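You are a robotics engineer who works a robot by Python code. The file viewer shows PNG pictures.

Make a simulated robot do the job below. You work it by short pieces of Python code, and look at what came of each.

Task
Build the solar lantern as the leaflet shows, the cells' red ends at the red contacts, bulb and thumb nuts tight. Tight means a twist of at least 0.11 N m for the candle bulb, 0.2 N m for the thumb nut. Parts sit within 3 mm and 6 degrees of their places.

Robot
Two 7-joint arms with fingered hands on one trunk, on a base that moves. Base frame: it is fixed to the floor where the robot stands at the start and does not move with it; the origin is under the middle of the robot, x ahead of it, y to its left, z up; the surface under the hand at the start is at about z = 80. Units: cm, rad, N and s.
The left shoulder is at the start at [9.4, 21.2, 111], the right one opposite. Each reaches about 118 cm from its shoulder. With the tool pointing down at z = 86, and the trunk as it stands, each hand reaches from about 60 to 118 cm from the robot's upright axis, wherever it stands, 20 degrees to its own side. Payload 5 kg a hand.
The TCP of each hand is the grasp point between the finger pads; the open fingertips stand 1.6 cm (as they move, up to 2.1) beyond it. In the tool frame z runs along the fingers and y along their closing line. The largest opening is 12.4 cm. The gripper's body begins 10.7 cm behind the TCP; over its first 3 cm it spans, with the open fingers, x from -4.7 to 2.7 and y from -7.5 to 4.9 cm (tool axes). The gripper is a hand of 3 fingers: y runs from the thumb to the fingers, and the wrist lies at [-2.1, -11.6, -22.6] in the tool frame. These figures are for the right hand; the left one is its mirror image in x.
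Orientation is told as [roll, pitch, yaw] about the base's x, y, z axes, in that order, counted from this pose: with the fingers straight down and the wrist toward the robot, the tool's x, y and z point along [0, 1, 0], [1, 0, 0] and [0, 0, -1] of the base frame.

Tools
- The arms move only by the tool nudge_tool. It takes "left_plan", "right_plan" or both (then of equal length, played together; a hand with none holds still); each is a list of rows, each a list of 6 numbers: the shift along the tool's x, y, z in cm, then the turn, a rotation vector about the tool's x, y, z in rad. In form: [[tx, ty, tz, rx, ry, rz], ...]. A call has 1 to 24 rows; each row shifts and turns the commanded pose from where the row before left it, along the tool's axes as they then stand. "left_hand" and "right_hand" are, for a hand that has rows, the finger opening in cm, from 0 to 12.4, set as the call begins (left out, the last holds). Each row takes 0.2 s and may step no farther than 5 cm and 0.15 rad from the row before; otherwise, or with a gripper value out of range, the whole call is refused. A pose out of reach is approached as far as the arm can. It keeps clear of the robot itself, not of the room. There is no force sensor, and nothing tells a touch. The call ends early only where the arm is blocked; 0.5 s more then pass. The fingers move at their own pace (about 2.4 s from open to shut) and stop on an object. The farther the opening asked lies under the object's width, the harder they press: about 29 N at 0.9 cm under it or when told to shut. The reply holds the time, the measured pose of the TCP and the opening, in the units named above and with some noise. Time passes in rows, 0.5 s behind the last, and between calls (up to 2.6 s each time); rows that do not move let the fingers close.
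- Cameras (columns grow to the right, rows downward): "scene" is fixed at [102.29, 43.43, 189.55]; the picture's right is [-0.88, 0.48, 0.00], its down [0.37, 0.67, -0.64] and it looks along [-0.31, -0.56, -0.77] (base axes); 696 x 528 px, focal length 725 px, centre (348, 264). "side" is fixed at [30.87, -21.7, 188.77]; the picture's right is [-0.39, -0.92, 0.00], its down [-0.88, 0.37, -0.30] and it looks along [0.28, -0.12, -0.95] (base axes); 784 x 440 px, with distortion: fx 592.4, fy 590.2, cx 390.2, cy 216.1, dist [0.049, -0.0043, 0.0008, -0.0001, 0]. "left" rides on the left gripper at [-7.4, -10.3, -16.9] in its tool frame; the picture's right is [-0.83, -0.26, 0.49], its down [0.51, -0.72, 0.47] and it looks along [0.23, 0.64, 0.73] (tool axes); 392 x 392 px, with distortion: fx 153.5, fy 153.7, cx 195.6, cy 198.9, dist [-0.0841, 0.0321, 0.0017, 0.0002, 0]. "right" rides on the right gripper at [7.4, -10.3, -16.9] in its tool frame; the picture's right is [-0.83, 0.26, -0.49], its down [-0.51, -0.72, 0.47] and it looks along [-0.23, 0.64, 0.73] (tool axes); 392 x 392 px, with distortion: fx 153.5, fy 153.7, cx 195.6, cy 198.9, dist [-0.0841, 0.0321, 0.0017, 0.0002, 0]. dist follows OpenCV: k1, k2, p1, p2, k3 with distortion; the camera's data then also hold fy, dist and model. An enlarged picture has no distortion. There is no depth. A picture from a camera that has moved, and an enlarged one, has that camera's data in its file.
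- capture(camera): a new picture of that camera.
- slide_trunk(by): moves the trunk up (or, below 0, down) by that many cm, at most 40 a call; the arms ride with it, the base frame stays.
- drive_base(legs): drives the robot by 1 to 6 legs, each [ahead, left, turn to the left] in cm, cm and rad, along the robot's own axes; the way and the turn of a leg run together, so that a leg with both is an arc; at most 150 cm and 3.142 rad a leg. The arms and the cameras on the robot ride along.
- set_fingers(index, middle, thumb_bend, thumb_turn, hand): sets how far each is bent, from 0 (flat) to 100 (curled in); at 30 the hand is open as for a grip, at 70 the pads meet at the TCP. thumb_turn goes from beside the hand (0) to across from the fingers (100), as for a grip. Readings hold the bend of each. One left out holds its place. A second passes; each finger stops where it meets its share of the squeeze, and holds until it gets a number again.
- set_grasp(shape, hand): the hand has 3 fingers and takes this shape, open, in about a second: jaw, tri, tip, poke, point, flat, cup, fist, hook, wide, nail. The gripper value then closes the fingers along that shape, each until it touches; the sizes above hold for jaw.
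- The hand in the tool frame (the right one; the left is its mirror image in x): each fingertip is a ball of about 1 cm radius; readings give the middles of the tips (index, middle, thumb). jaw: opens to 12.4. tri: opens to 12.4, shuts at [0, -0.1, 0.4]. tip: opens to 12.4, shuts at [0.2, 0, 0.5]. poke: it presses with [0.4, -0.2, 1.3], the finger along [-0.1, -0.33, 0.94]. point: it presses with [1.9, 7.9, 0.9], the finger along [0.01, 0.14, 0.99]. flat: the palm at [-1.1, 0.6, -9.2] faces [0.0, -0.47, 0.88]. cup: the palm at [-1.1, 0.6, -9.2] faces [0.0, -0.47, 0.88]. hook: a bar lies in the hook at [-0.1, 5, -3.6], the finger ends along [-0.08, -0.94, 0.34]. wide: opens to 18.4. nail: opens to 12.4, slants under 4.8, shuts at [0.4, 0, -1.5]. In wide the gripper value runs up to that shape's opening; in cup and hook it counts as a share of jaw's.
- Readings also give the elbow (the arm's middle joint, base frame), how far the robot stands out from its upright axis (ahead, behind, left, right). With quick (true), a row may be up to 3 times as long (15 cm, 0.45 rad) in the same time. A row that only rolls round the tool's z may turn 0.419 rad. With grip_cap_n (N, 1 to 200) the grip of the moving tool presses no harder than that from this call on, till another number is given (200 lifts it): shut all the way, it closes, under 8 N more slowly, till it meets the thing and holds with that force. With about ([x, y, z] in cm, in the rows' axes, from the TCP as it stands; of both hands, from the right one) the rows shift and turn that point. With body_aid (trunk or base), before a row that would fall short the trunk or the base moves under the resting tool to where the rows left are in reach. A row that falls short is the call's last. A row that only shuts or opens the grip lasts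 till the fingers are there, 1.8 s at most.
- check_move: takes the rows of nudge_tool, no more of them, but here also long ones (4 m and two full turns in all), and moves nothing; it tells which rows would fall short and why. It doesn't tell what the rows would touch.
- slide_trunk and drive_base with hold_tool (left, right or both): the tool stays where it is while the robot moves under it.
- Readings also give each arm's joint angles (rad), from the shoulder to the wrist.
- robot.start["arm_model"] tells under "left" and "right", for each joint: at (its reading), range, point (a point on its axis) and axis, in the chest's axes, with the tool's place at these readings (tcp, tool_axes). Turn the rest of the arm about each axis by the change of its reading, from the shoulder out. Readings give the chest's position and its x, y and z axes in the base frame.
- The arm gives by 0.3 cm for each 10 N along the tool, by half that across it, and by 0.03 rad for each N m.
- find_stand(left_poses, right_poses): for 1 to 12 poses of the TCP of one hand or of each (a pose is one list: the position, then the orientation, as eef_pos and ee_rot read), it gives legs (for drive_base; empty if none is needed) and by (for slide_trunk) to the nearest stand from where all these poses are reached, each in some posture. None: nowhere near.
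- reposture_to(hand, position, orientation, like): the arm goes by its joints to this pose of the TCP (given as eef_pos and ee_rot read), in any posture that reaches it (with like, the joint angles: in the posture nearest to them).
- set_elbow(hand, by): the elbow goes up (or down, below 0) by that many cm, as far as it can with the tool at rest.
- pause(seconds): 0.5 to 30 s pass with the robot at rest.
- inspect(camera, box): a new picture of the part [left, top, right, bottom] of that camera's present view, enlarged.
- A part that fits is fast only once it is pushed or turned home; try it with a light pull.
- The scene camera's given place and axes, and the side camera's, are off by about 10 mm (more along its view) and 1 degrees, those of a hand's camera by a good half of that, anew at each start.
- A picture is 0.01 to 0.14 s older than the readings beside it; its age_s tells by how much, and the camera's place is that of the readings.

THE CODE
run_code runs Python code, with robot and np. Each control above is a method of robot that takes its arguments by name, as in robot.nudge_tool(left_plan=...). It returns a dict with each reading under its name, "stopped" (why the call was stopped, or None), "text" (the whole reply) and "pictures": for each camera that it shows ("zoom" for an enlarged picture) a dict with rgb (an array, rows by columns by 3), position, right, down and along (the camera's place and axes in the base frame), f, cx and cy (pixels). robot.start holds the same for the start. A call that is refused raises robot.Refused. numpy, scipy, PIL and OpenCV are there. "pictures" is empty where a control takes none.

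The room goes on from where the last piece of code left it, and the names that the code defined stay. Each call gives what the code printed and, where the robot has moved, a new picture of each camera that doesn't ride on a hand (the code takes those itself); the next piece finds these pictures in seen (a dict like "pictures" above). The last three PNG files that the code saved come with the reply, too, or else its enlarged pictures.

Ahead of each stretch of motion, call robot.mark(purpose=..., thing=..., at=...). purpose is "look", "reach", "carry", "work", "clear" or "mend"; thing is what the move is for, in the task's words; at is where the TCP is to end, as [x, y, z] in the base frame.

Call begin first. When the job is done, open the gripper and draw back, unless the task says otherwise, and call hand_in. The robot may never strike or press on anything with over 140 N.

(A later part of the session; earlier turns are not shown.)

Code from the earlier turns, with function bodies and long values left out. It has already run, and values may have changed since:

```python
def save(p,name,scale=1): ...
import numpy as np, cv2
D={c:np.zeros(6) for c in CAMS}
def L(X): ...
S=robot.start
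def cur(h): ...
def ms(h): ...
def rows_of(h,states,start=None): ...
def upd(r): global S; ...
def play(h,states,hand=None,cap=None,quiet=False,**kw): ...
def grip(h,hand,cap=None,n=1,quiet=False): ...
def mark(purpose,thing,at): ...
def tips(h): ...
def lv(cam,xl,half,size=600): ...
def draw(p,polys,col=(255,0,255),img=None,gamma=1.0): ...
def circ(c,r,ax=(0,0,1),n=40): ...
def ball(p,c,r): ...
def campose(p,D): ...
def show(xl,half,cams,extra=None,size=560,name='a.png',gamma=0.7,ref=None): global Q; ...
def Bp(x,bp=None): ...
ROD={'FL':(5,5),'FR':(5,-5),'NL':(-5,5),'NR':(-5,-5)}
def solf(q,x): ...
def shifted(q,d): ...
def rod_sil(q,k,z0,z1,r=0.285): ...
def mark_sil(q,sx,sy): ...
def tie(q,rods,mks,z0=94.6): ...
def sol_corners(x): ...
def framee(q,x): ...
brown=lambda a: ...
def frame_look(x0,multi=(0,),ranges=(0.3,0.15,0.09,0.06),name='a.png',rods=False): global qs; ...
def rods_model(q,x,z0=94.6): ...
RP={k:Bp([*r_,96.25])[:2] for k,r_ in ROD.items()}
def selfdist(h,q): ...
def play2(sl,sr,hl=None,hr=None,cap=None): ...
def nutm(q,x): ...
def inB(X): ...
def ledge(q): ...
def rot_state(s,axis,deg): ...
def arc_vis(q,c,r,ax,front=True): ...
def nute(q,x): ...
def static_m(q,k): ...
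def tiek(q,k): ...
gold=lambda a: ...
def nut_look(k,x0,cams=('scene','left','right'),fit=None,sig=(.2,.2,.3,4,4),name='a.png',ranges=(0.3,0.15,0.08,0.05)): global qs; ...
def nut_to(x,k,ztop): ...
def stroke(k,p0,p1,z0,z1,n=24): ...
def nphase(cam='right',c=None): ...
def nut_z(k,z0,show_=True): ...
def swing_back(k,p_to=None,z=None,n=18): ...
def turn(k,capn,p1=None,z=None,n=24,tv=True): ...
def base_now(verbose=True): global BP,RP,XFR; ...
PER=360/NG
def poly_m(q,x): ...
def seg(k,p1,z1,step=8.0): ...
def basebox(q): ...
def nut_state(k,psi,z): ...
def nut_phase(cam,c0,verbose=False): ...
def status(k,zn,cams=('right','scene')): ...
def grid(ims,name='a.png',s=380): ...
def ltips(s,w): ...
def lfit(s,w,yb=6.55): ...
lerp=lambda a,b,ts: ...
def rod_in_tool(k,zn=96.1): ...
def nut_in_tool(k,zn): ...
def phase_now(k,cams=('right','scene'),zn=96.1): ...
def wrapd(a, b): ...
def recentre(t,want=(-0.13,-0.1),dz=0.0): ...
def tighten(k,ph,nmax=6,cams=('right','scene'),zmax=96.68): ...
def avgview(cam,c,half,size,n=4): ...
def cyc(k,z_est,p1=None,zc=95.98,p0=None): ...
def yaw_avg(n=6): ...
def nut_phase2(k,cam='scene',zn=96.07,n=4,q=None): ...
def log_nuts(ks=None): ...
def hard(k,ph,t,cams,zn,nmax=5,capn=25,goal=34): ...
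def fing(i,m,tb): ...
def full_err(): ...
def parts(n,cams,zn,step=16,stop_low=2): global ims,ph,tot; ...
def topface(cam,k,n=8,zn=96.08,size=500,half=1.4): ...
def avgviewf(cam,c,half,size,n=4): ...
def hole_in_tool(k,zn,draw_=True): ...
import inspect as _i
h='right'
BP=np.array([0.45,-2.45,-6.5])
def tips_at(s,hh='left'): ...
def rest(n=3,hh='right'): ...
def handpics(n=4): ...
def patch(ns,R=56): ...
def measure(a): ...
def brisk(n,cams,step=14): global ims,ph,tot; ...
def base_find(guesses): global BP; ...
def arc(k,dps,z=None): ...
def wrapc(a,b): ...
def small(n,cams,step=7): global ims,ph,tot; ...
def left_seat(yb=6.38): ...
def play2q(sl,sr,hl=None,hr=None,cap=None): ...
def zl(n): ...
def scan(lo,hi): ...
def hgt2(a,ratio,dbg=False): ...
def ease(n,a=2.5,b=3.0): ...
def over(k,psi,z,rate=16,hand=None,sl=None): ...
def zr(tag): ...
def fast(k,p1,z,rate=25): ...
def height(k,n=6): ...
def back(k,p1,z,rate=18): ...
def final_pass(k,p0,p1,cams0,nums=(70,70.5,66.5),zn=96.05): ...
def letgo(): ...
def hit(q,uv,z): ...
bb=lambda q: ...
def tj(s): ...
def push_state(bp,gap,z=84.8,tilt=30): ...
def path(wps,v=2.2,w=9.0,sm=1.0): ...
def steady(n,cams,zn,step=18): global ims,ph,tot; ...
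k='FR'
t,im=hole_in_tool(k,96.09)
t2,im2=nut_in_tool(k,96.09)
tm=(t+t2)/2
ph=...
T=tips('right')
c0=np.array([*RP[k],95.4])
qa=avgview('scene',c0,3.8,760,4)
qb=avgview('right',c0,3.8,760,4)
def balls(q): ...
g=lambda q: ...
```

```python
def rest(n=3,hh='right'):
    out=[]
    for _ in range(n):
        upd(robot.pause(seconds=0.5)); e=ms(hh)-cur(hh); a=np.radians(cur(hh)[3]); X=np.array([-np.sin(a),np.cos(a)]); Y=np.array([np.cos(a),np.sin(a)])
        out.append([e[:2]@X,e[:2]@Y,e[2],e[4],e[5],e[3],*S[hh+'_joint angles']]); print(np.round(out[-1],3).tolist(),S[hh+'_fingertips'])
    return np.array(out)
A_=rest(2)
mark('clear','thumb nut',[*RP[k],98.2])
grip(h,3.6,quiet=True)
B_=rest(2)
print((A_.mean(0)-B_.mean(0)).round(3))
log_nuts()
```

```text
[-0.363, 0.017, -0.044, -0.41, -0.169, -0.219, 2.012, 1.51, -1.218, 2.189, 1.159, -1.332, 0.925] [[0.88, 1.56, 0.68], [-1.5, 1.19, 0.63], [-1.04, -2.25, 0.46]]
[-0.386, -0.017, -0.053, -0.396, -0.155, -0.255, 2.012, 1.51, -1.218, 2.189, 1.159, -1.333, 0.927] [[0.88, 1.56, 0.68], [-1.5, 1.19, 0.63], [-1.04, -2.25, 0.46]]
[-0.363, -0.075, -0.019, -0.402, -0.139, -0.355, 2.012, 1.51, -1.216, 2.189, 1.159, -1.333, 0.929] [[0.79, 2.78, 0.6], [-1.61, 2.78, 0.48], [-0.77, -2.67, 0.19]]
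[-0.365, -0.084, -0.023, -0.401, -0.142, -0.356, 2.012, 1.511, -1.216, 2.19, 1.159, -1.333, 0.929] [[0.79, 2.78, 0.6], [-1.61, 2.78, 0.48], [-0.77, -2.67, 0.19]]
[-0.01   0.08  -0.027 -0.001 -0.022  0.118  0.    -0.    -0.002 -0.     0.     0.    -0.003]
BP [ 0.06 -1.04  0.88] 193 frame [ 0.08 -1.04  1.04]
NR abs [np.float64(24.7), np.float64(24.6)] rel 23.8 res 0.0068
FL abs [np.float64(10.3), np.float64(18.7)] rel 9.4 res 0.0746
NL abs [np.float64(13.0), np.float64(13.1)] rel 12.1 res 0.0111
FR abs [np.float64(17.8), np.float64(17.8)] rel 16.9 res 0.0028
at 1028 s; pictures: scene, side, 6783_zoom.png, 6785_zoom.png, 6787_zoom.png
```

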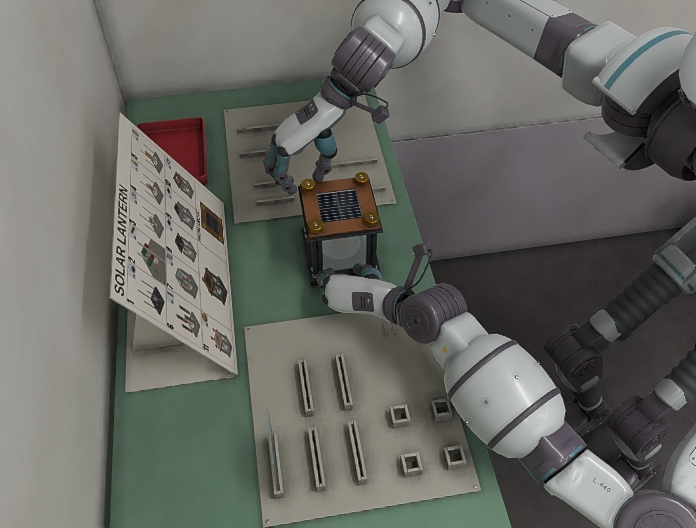

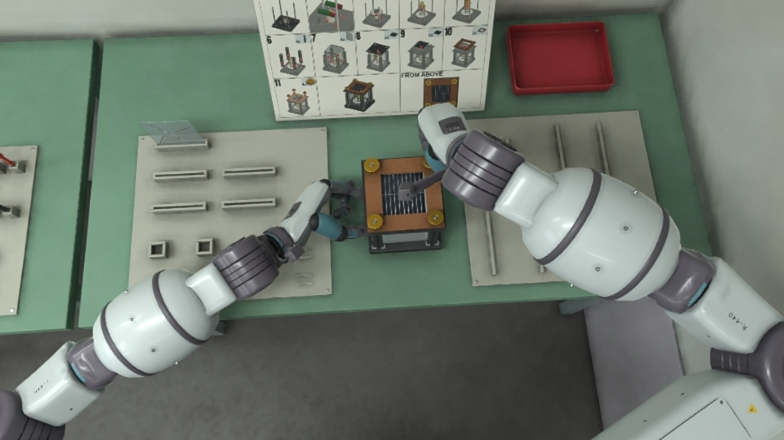

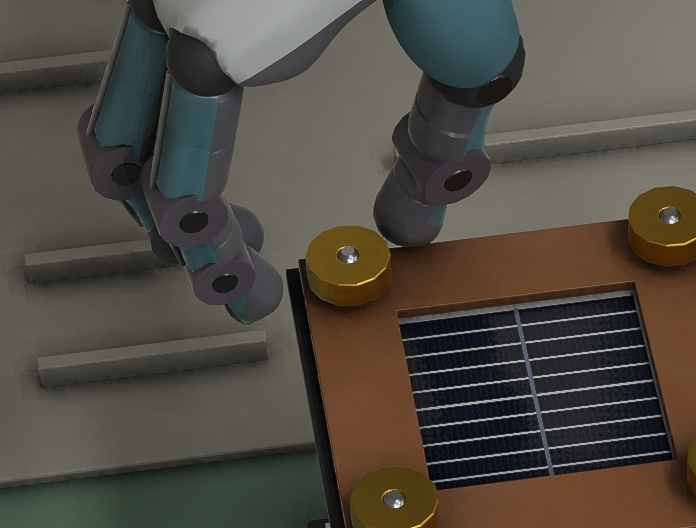

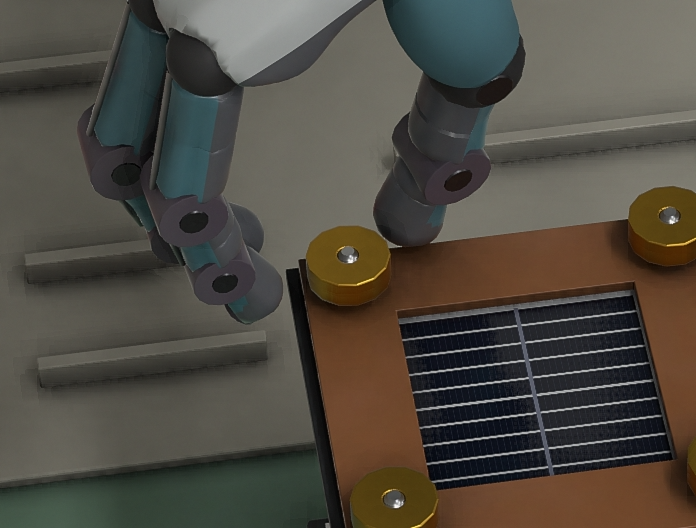

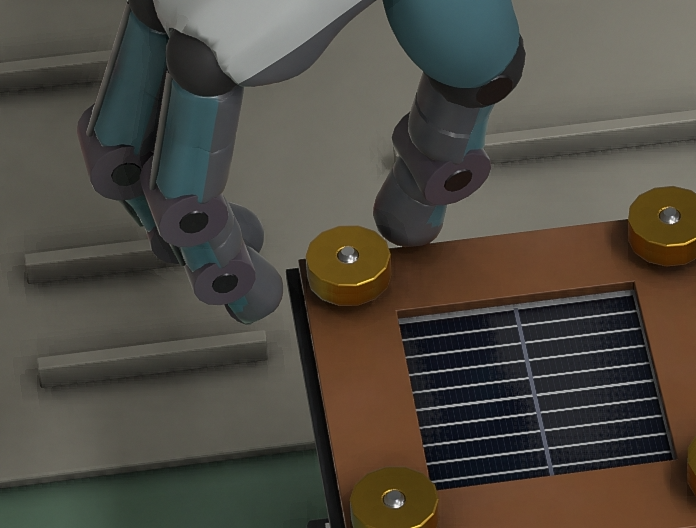

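```python
T=tips('right'); print([p.round(2) for p in T])
c0=np.array([*RP[k],95.4])+[-1,-0.8,0]
qa=avgview('scene',c0,4.5,760,3); qb=avgview('right',c0,4.5,760,3)
def ring(q,p,r=0.95):
    cam=L(campose(q,D)[0]); ax=(cam-p)/np.linalg.norm(cam-p); return circ(p,r,ax)
save(np.concatenate([draw(q,[ring(q,p) for p in T],gamma=0.65) for q in (qa,qb)],1),'a.png')
show([0,-1,88],11,cams=('left','scene'),extra=None,size=700,name='b.png') if False else None
qs2=[lv('left',[BP[0],BP[1],88],12,760),lv('scene',[BP[0],BP[1],88],12,760)]
B_keep=np.array([0.09,-1.16,1.24])
bb=[Bp(np.array([[-6.75,-6.75,z],[6.75,-6.75,z],[6.75,6.75,z],[-6.75,6.75,z],[-6.75,-6.75,z]]),B_keep) for z in (80.2,82.0)]+[circ(Bp([*ROD[kk],96.25],B_keep),0.2) for kk in ROD]
save(np.concatenate([draw(q,bb,gamma=0.65) for q in qs2],1),'b.png')
```

```text
[array([ 8.1 , -5.17, 95.85]), array([ 8.42, -7.55, 95.98]), array([ 2.91, -7.44, 96.26])]
at 1028 s; pictures: a.png, b.png
```

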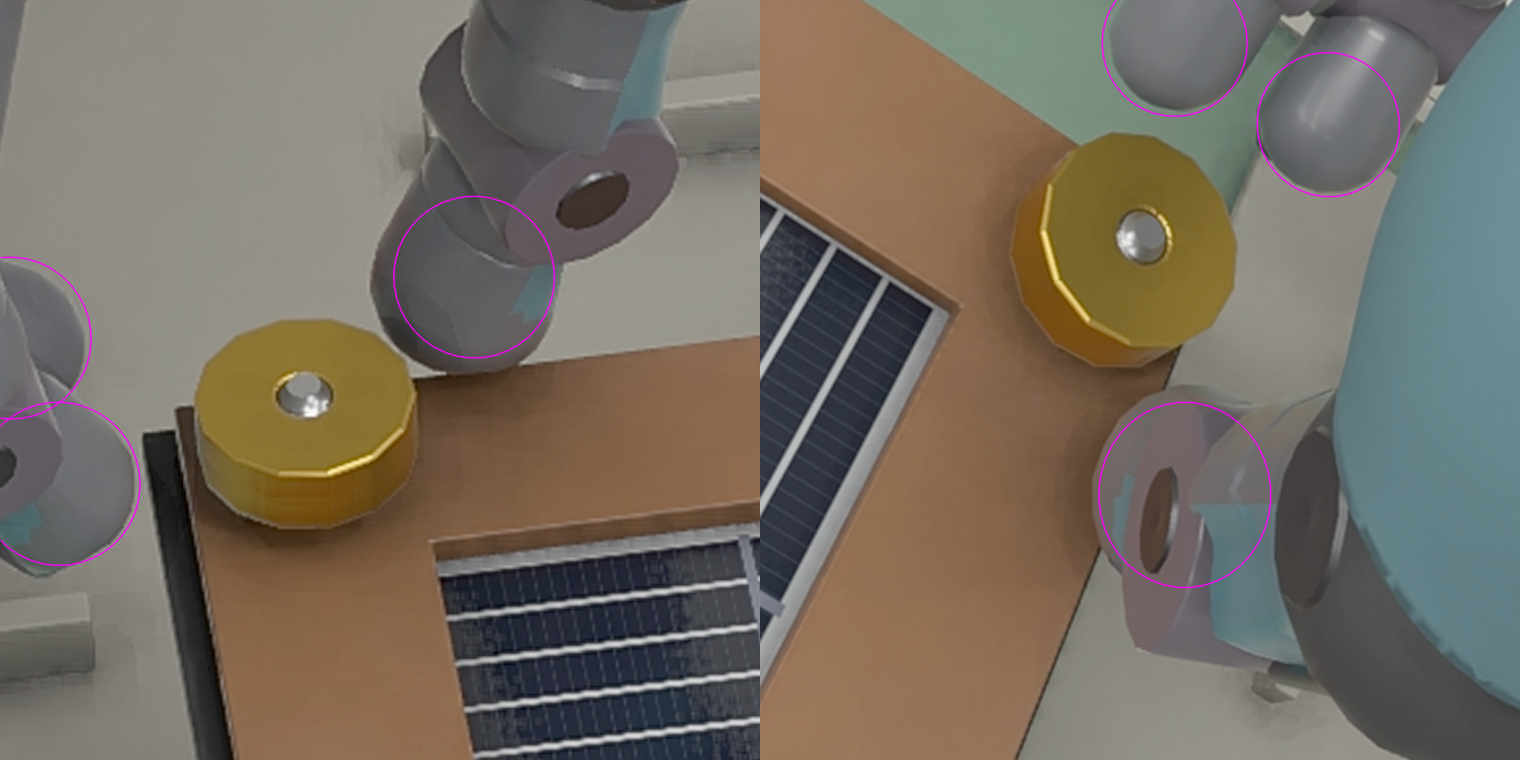

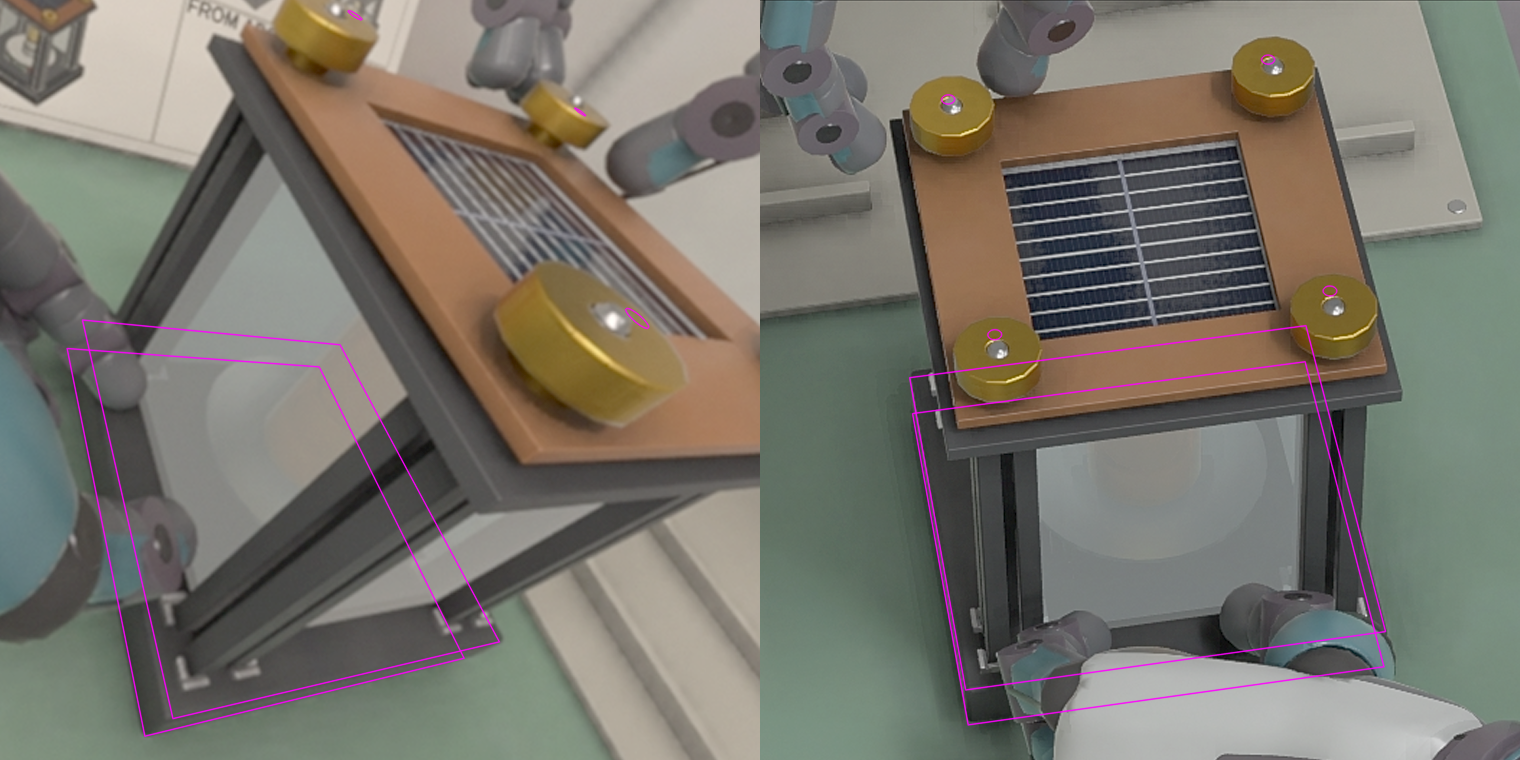

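```python
mark('mend','thumb nut',[5.2,-6.1,96.6])
c=cur(h)
st=[c+[0,-0.3,0,0,0,0],c+[0,-0.65,0,0,0,0],c+[0,-1.0,0.05,0,0,0],c+[0,-1.25,0.2,1,0,0],c+[0,-1.2,0.7,3,0,0],c+[0,-0.6,1.0,7,0,0],c+[0,-0.1,0.9,12,0,0]]
play(h,st,quiet=True)
print(S['right_fingertips']); full_err()
qs_,m_=base_find([[0.09,-1.16,1.24],[0.1,-1.3,1.5]])
log_nuts()
print([inB(p).round(2) for p in tips('left')], (ms('left')-cur('left')).round(2))
```

```text
[[0.79, 2.78, 0.6], [-1.61, 2.78, 0.48], [-0.03, -2.91, 0.31]]
   tool err x 0.00 y -0.17 z -0.04  twist -0.63 yaw -0.80 bend [59.0, 58.0, 59.0, 100.0]
BP [ 0.05 -1.17  1.03] 392 frame [ 0.07 -1.19  1.07]
BP [ 0.05 -1.17  1.03] 397 frame [ 0.07 -1.19  1.06]
NR abs [np.float64(24.6), np.float64(24.6)] rel 23.6 res 0.0032
FL abs [np.float64(16.7), np.float64(16.8)] rel 15.7 res 0.0047
NL abs [np.float64(3.1), np.float64(2.9)] rel 2.0 res 0.0047
FR abs [np.float64(18.4), np.float64(18.4)] rel 17.3 res 0.0028
[array([ 2.87,  6.29, 83.23]), array([-0.1 , 12.26, 85.63]), array([-2.45,  6.54, 83.38])] [-0.2   0.06  1.1  -0.99 -0.87 -0.2 ]
at 1030 s; pictures: scene, side, 6887_zoom.png, 6889_zoom.png, 6891_zoom.png
```

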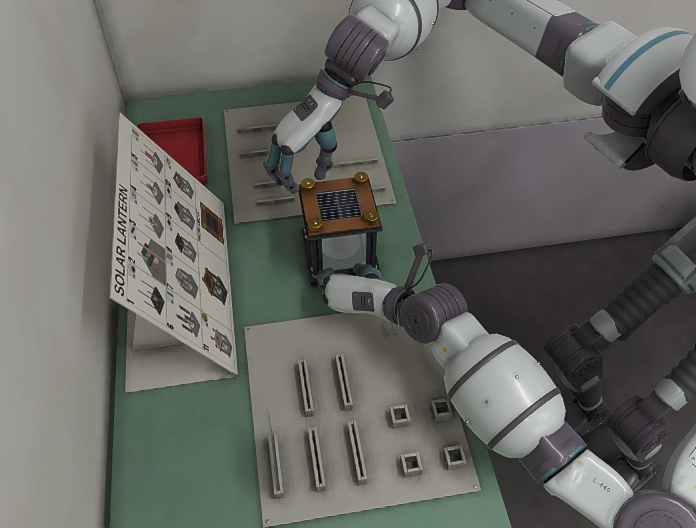

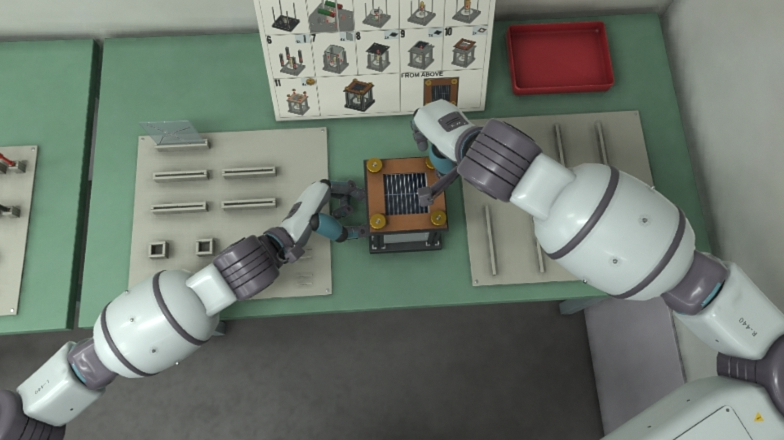

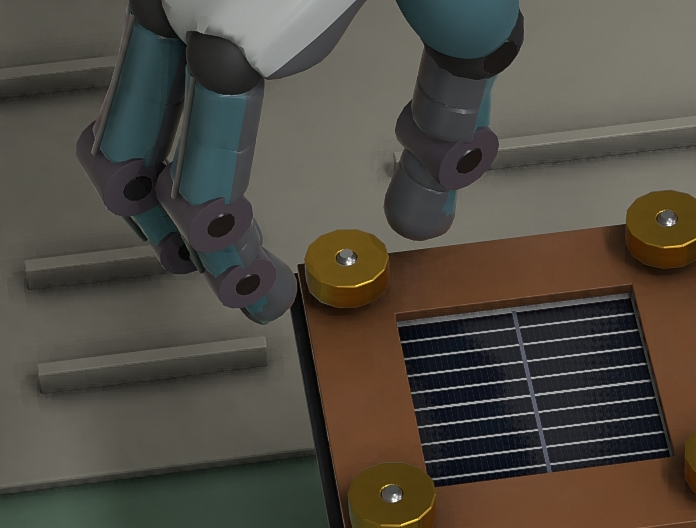

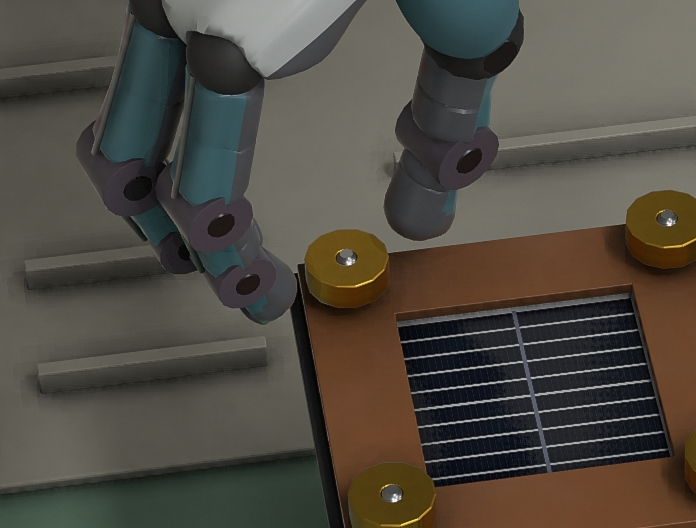

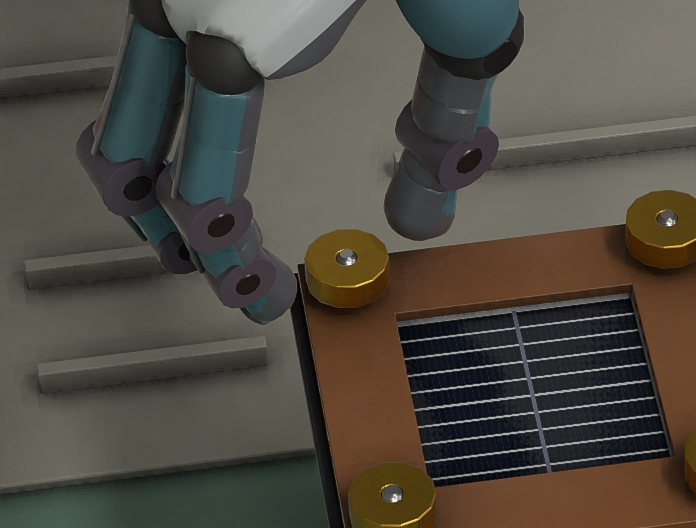

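```python
NTIP=np.array([-0.22,-0.08])
mark('work','thumb nut',[*RP[k],96.6])
c=cur(h); e=nut_state(k,25,96.68)
play(h,[c+(e-c)*np.array([.6,.6,.35,.6,0,0]),c+(e-c)*np.array([.9,.9,.75,.9,0,0]),e],quiet=True)
full_err(); t,im=hole_in_tool(k,96.09); print(ms(h).round(2))
ph,im0=phase_now(k,('right','scene'),96.09)
if abs(t[0]+0.2)<0.14 and abs(t[1]+0.08)<0.17:
    upd(robot.set_fingers(index=70,middle=70.5,thumb_bend=67,hand='right')); zr('closed')
    p1,im1=phase_now(k,('right','scene'),96.09); print('closing',(ph-p1+12.86)%PER-12.86); full_err()
    grid([im0,im1],'a.png',s=440)
```

```text
tool err x -0.03 y -0.14 z -0.04  twist -0.47 yaw -0.67 bend [59.0, 58.0, 59.0, 100.0]
hole in tool [-0.17 -0.1   0.55] seen-RP [-0.02 -0.06] score 0.19
[ 5.14 -5.94 96.64 24.33 -0.15 -0.24]
psi 24.3 ph 17.7 [(17.6, 0.18), (17.9, 0.15)] err [-0.11 -0.09 -0.04 -0.67] [[0.79, 2.78, 0.6], [-1.61, 2.78, 0.48], [-0.03, -2.91, 0.31]]
closed t 1032.20 z 96.848 err [-0.218 -0.107  0.168 -0.567] [[0.85, 1.61, 0.71], [-1.71, 1.16, 0.56], [-0.07, -1.99, 0.53]]
psi 24.4 ph 16.3 [(16.1, 0.12), (16.8, 0.08)] err [-0.22 -0.11  0.17 -0.57] [[0.85, 1.61, 0.71], [-1.71, 1.16, 0.56], [-0.07, -1.99, 0.53]]
closing 1.3606045787347085
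   tool err x -0.01 y -0.24 z 0.17  twist -0.38 yaw -0.57 bend [63.0, 67.0, 69.0, 100.0]
at 1032 s; pictures: scene, side, a.png
```

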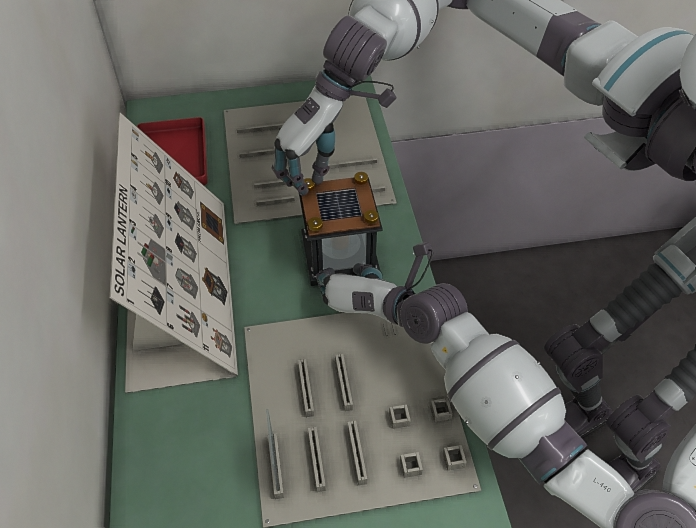

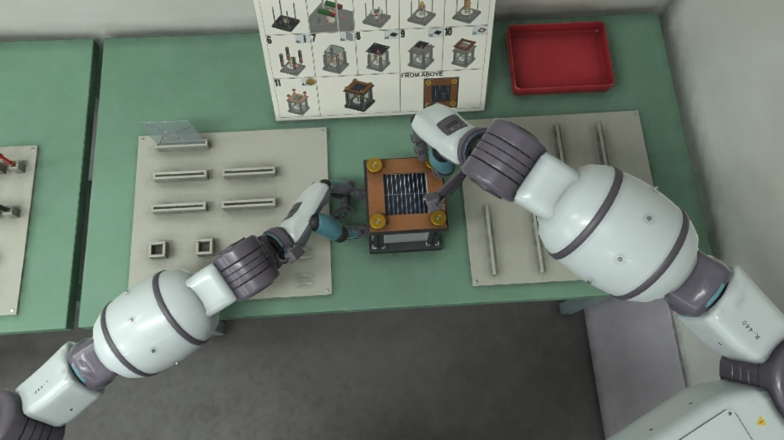

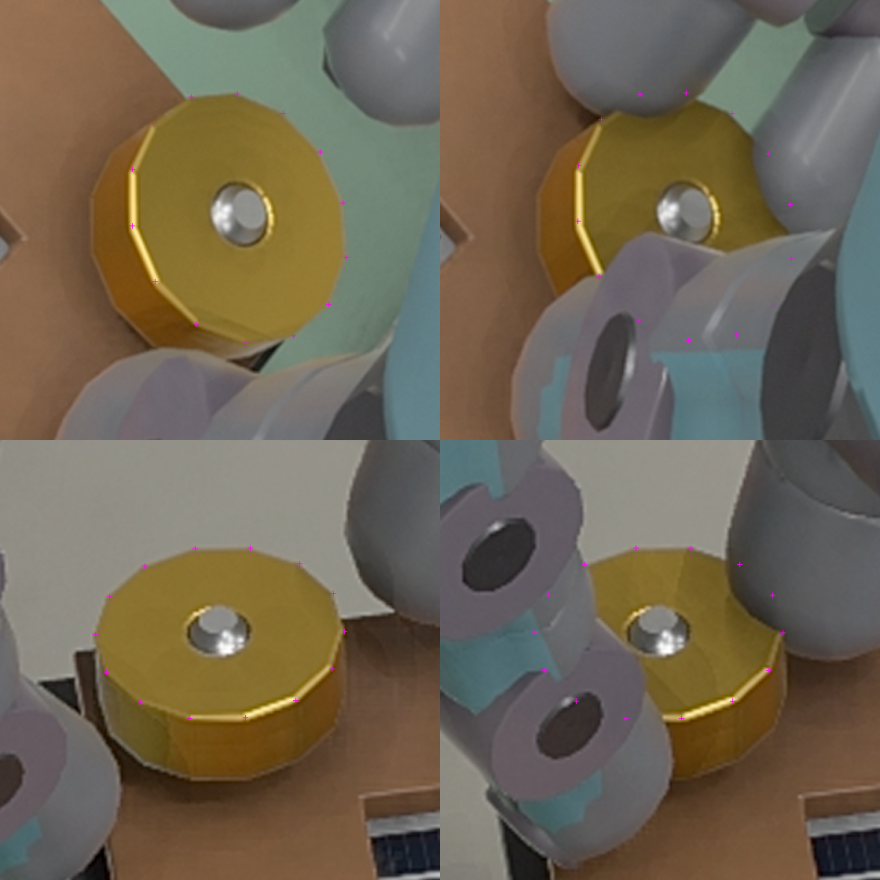

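```python
upd(robot.pause(seconds=0.5)); zr('rest')
ph=16.4; tot=0; ims=[]
for i in range(2):
    z=96.58
    play(h,arc(k,[-6,-12],z),quiet=True)
    p2,im=phase_now(k,('right','scene'),96.09); ims.append(im); f=S['right_fingertips']; full_err()
    e=ms(h)-cur(h); a=np.radians(cur(h)[3]); ex=e[:2]@[-np.sin(a),np.cos(a)]
    d=(ph-p2+6)%PER-6; ph=p2; tot+=d; print('   advance %.1f tot %.1f'%(d,tot))
    if ms(h)[2]>96.95 or abs(ex)>0.35 or f[0][1]<f[1][1]-0.5 or f[2][0]<-0.75: print('stop'); break
base_now(); grid(ims,'a.png',s=440)
```

```text
rest t 1032.70 z 96.796 err [-0.221 -0.047  0.116 -0.584] [[0.98, 1.47, 0.66], [-1.71, 1.16, 0.56], [-0.11, -2.07, 0.43]]
psi 13.1 ph 18.0 [(18.7, 0.12), (16.6, 0.08)] err [-0.27  0.09  0.14  0.06] [[1.0, 1.36, 0.66], [-1.75, 1.27, 0.63], [-0.41, -2.21, 0.51]]
   tool err x 0.15 y -0.24 z 0.14  twist -0.01 yaw 0.06 bend [64.0, 67.0, 68.0, 100.0]
   advance -1.6 tot -1.6
psi 0.7 ph 17.7 [(18.1, 0.16), (16.6, 0.09)] err [-0.45 -0.19  0.1  -0.3 ] [[1.04, 1.71, 0.69], [-1.57, 1.14, 0.55], [-0.2, -1.91, 0.43]]
   tool err x -0.18 y -0.46 z 0.10  twist -0.26 yaw -0.30 bend [62.0, 68.0, 65.0, 100.0]
   advance 0.3 tot -1.3
BP [ 0.05 -1.17  1.02] 372 frame [ 0.07 -1.19  1.07]
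at 1034 s; pictures: scene, side, a.png
```

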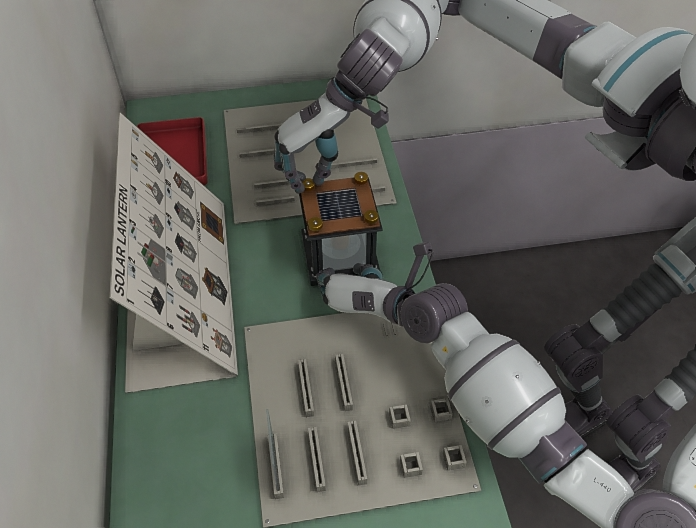

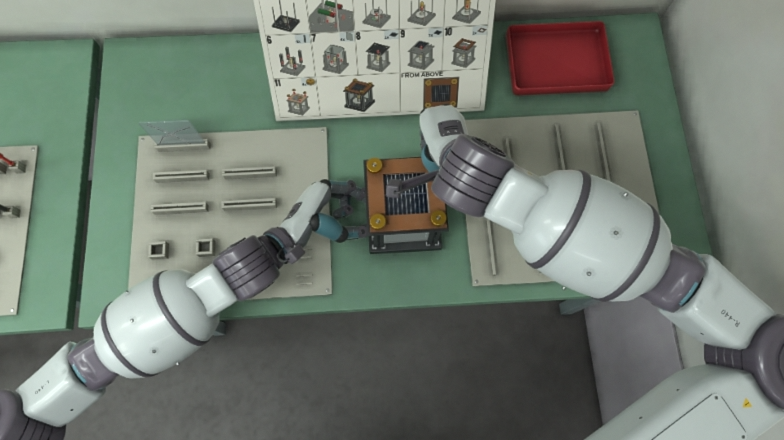

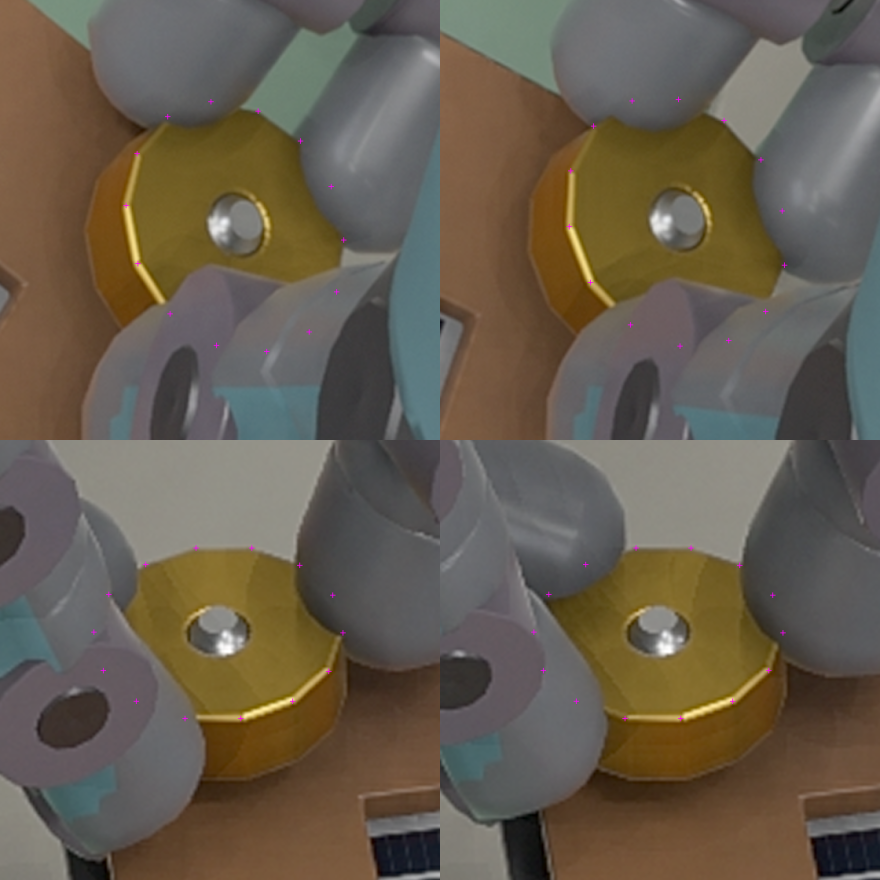

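```python
letgo()
base_now(); log_nuts(['FR','NR']); hs={kk:height(kk) for kk in ['NR','FR','FL','NL']}
k='NR'
mark('reach','thumb nut',[*RP[k],96.65])
over(k,25,96.66)
full_err(); t,im=hole_in_tool(k,96.09); print(ms(h).round(2))
ph,im0=phase_now(k,('right','scene'),96.09); print('rel',(ph-BP[2])%PER)
grid([im0],'a.png',s=440)
```

```text
BP [ 0.05 -1.17  1.02] 384 frame [ 0.07 -1.19  1.08]
BP [ 0.05 -1.17  1.03] 382 frame [ 0.07 -1.19  1.07]
FR abs [np.float64(18.3), np.float64(18.2)] rel 17.3 res 0.0029
NR abs [np.float64(24.6), np.float64(24.6)] rel 23.6 res 0.0031
NR match 0.92 rim 10.30 height 8.61
FR match 0.95 rim 10.36 height 8.94
FL match 0.79 rim 10.92 height 8.76
NL match 0.77 rim 10.78 height 8.60
   tool err x 0.09 y -0.14 z -0.19  twist -0.49 yaw -0.66 bend [58.0, 59.0, 58.0, 100.0]
hole in tool [-0.11 -0.02  0.38] seen-RP [-0.02  0.14] score 0.20
[-4.91 -6.01 96.47 24.34 -0.08 -0.21]
psi 24.3 ph 25.3 [(25.5, 0.08), (25.3, 0.15)] err [-0.17  0.02 -0.19 -0.66] [[0.87, 2.84, 0.55], [-1.53, 2.75, 0.48], [-0.01, -2.93, 0.3]]
rel 24.29138996615872
at 1039 s; pictures: scene, side, a.png
```

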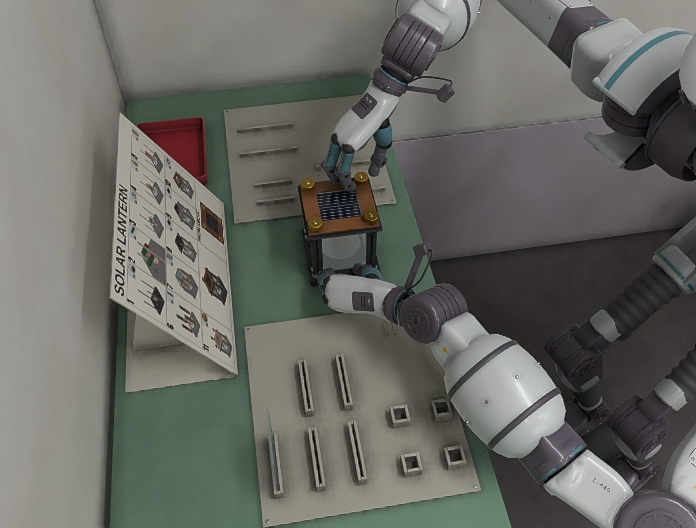

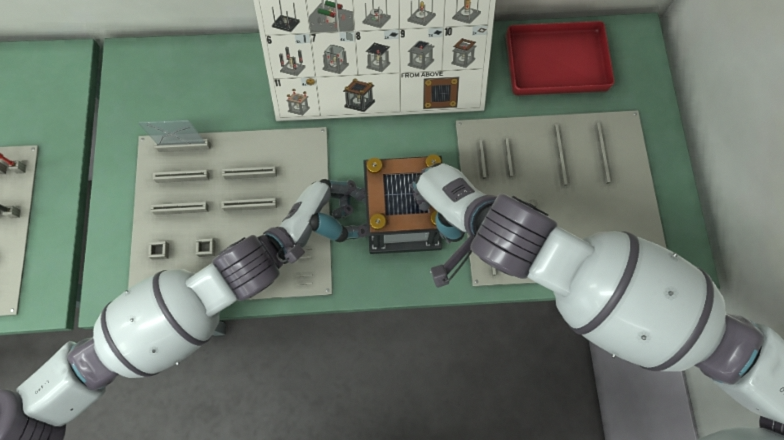

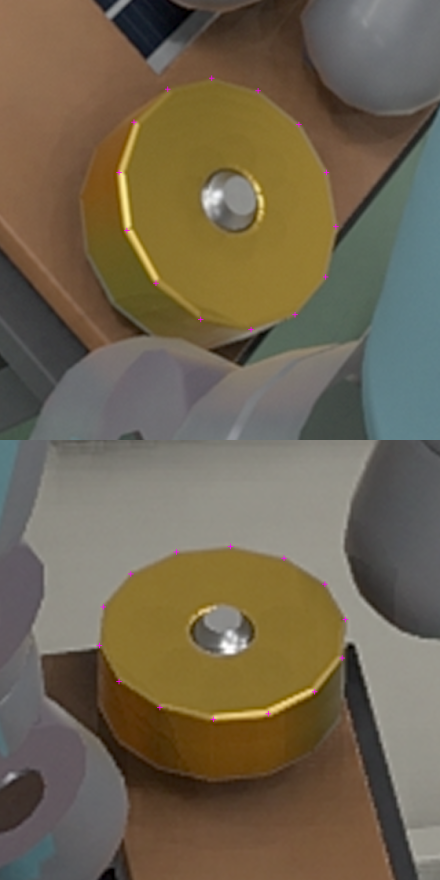

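```python
def probe(n,cams,zn,z,step=12):
    global ph,tot,ims
    for i in range(n):
        play(h,arc(k,[-step/2,-step],z),quiet=True)
        p2,im=phase_now(k,cams,zn); ims.append(im); f=S['right_fingertips']; full_err()
        e=ms(h)-cur(h); a=np.radians(cur(h)[3]); ex=e[:2]@[-np.sin(a),np.cos(a)]
        d=(ph-p2+7)%PER-7; ph=p2; tot+=d; print('   advance %.1f tot %.1f'%(d,tot))
        if ms(h)[2]>96.95 or abs(ex)>0.35 or f[0][1]<f[1][1]-0.5 or f[2][0]<-0.75: print('stop'); break
    base_now(); grid(ims[-4:],'a.png',s=400)
mark('work','thumb nut',[*RP[k],96.6])
upd(robot.set_fingers(index=70,middle=70.5,thumb_bend=67,hand='right')); zr('closed'); full_err()
p1,im1=phase_now(k,('right','scene'),96.09); print('closing',(ph-p1+12.86)%PER-12.86); ph=p1; tot=0; ims=[im1]
if abs(S['right_fingertips'][2][0])<0.45: probe(3,('right','scene'),96.09,96.66)
```

```text
closed t 1040.40 z 96.540 err [-0.252 -0.123 -0.12  -0.691] [[0.9, 1.48, 0.71], [-1.58, 0.71, 0.53], [0.24, -1.72, 0.46]]
   tool err x -0.00 y -0.28 z -0.12  twist -0.59 yaw -0.69 bend [64.0, 71.0, 68.0, 100.0]
psi 24.3 ph 25.5 [(25.0, 0.08), (25.6, 0.14)] err [-0.25 -0.12 -0.12 -0.69] [[0.9, 1.48, 0.71], [-1.58, 0.71, 0.53], [0.24, -1.72, 0.46]]
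closing -0.16527309673789858
psi 12.7 ph 7.7 [(6.3, 0.06), (8.3, 0.09)] err [-0.15  0.07 -0.15 -0.28] [[0.82, 1.1, 0.64], [-1.67, 0.63, 0.51], [-0.16, -1.86, 0.37]]
   tool err x 0.11 y -0.13 z -0.15  twist -0.23 yaw -0.28 bend [66.0, 71.0, 65.0, 100.0]
   advance 17.7 tot 17.7
psi 0.9 ph 5.4 [(6.8, 0.07), (4.9, 0.11)] err [-0.2   0.1  -0.07 -0.06] [[0.89, 0.98, 0.74], [-1.58, 0.83, 0.49], [-0.33, -1.87, 0.41]]
   tool err x 0.10 y -0.20 z -0.07  twist -0.07 yaw -0.06 bend [66.0, 70.0, 66.0, 100.0]
   advance 2.3 tot 20.0
psi -11.2 ph 2.0 [(1.7, 0.14), (2.2, 0.16)] err [-0.08  0.2  -0.13 -0.21] [[0.91, 0.92, 0.72], [-1.62, 0.87, 0.56], [-0.36, -1.73, 0.36]]
   tool err x 0.18 y -0.11 z -0.13  twist -0.31 yaw -0.21 bend [67.0, 70.0, 67.0, 100.0]
   advance 3.5 tot 23.5
BP [ 0.12 -1.18  1.44] 332 frame [ 0.13 -1.2   1.5 ]
at 1043 s; pictures: scene, side, a.png
```

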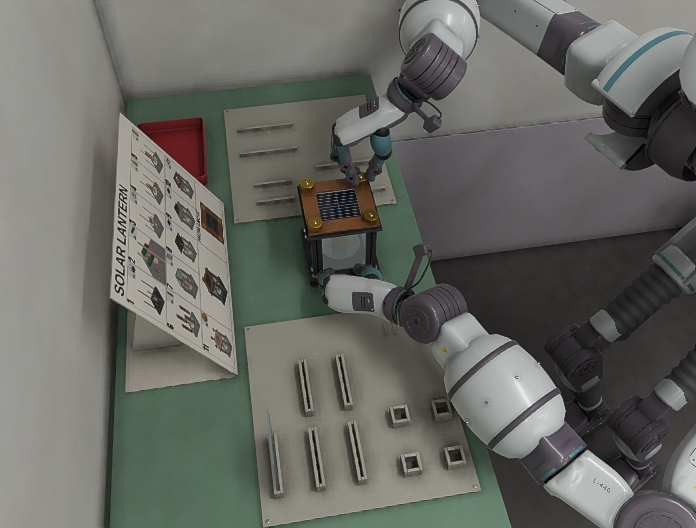

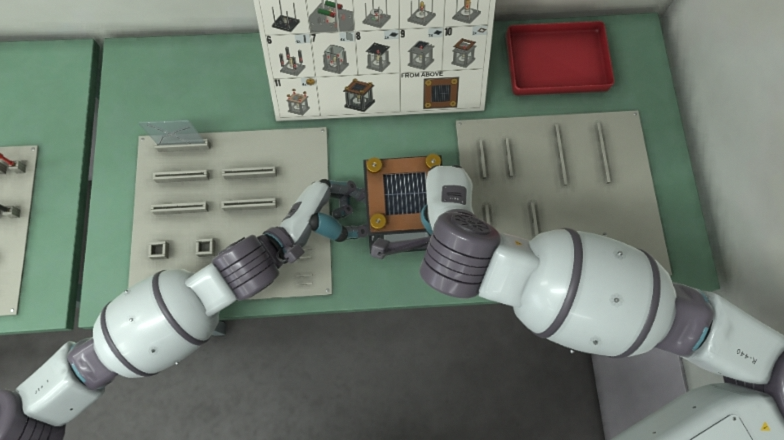

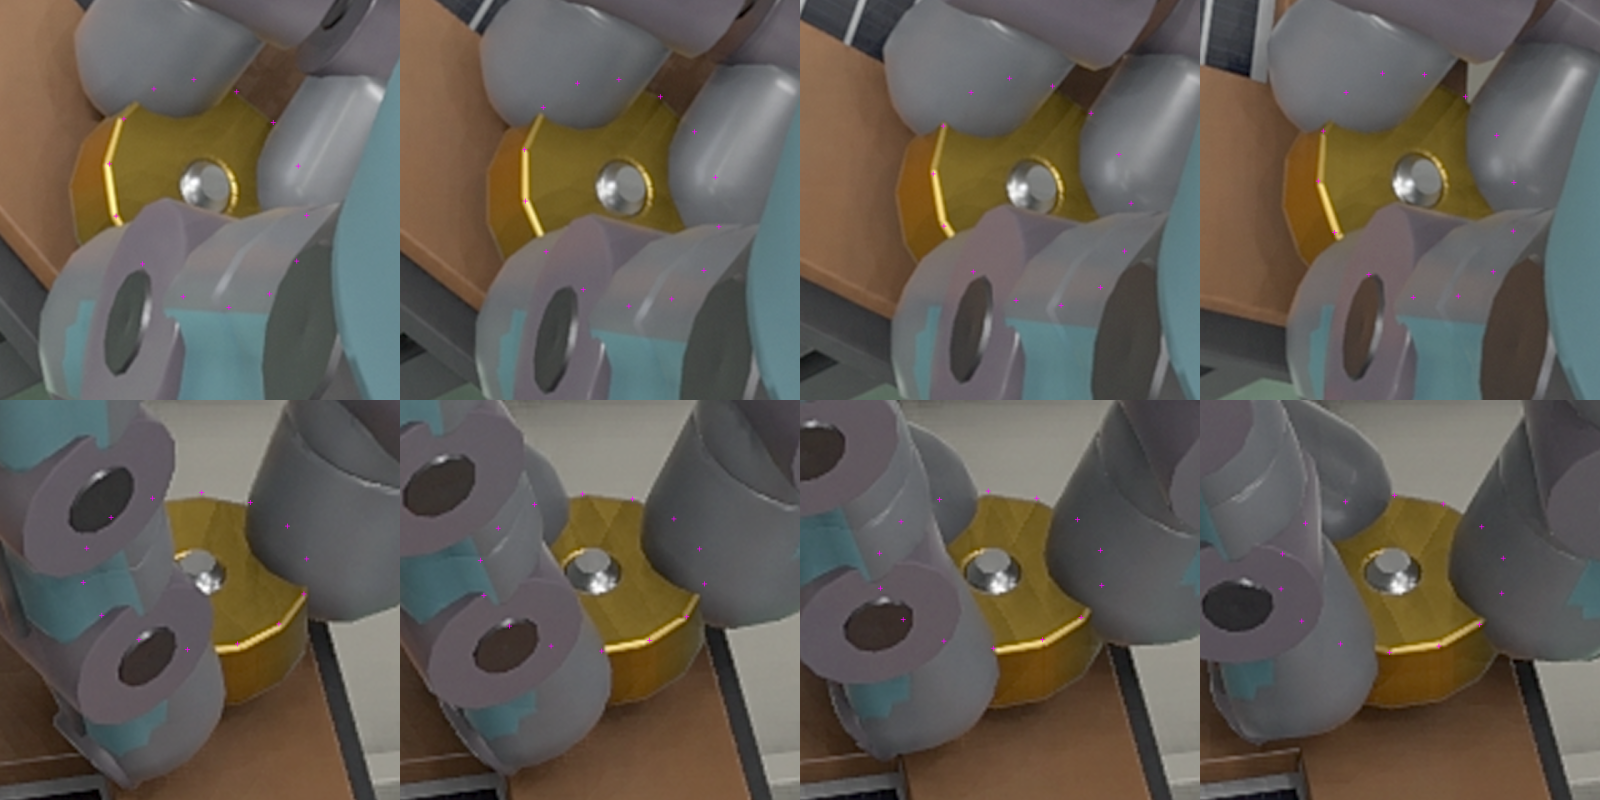

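```python
st=arc(k,[-20,-40],96.66)
ck=robot.check_move(right_plan=rows_of('right',st)); print(ck['text'][:200],S['right_joint angles'])
t0=S['time_s']
play(h,st,quiet=True,quick=True); print('dt',S['time_s']-t0,S['right_joint angles']); full_err()
base_find([BP.tolist(),(BP+[0,-0.2,2]).tolist(),(BP+[0,-0.2,-2]).tolist()])
p2,im=phase_now(k,('right','scene'),96.09); print('advance',(ph-p2)%PER); t,imh=hole_in_tool(k,96.09)
grid([[x] for x in im],'a.png',s=500)
```

```text
every row is in reach
right fingertips at the last pose, as now bent (base frame): [[55.1, -41.6, 95.8], [52.7, -42.2, 95.9], [53.0, -39.3, 96.1]] [1.979, 1.56, -1.147, 2.461, 1.098, -1.616, 1.405]
dt 2.2000000000000455 [2.609, 1.339, -1.829, 2.384, 1.227, -2.011, 2.159]
   tool err x -0.25 y -0.02 z -0.13  twist -0.28 yaw -0.20 bend [66.0, 70.0, 65.0, 100.0]
BP [ 0.12 -1.18  1.31] 289 frame [ 0.14 -1.2   1.24]
psi -51.2 ph 23.9 [(23.9, 0.16), (24.0, 0.11)] err [-0.2  -0.14 -0.13 -0.2 ] [[0.82, 1.12, 0.69], [-1.64, 0.65, 0.42], [-0.2, -2.0, 0.4]]
advance 3.7712152301736985
hole in tool [-0.27 -0.05  0.44] seen-RP [-0.14 -0.22] score 0.19
at 1045 s; pictures: scene, side, a.png
```

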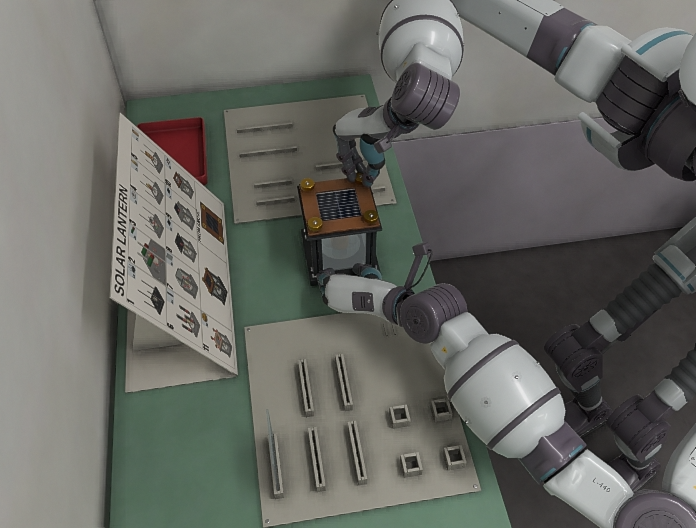

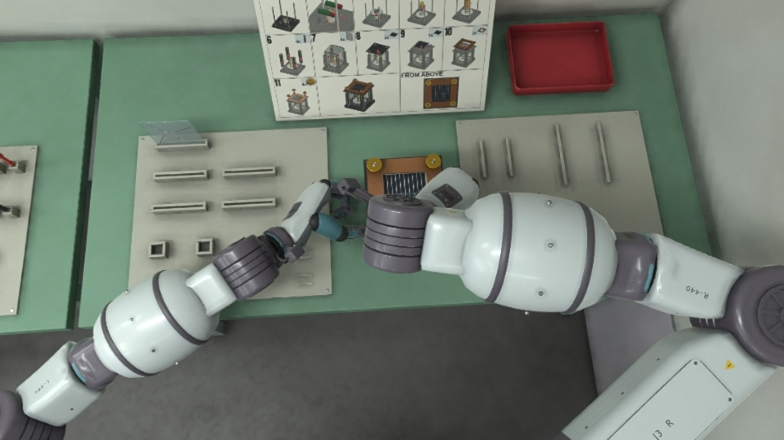

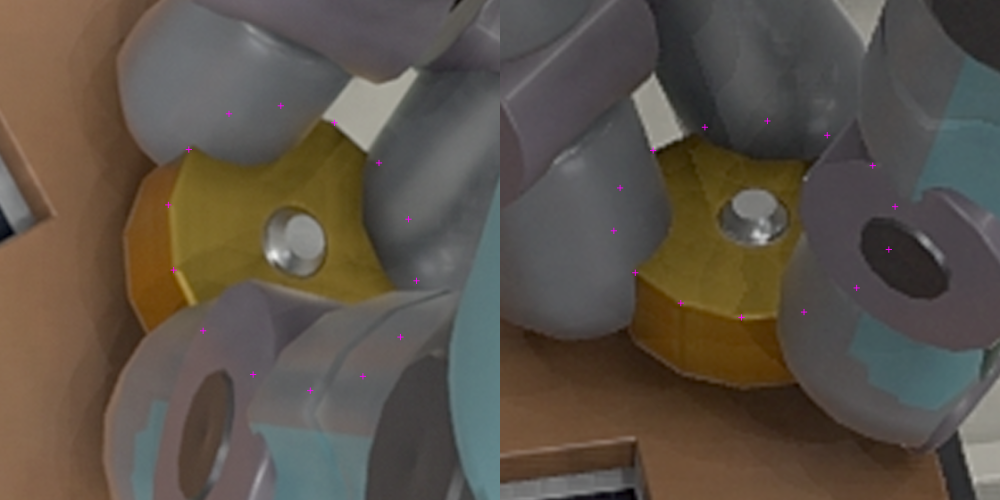

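```python
ph=23.9
upd(robot.set_fingers(index=71.5,middle=72.5,thumb_bend=69.5,hand='right')); zr('squeezed'); full_err()
p1,im1=phase_now(k,('right','scene'),96.09); print('squeeze',(ph-p1+12.86)%PER-12.86); ph=p1; tot=0; ims=[im1]
f=S['right_fingertips']
if abs(f[2][0])<0.6 and f[0][1]>f[1][1]-0.5 and f[2][1]<-1.2: probe(2,('right','scene'),96.09,96.66,step=10)
```

```text
squeezed t 1046.80 z 96.718 err [-0.392  0.252  0.058 -0.025] [[1.03, 2.45, 0.83], [-1.5, -0.31, -0.28], [0.05, -1.06, 0.36]]
   tool err x -0.15 y -0.44 z 0.06  twist -0.08 yaw -0.03 bend [57.0, 74.0, 70.0, 100.0]
psi -51.0 ph 22.8 [(20.4, 0.02), (23.4, 0.04)] err [-0.39  0.25  0.06 -0.03] [[1.03, 2.45, 0.83], [-1.5, -0.31, -0.28], [0.05, -1.06, 0.36]]
squeeze 1.1310701192206594
at 1047 s; pictures: scene, side, 7142_zoom.png, 7144_zoom.png
```

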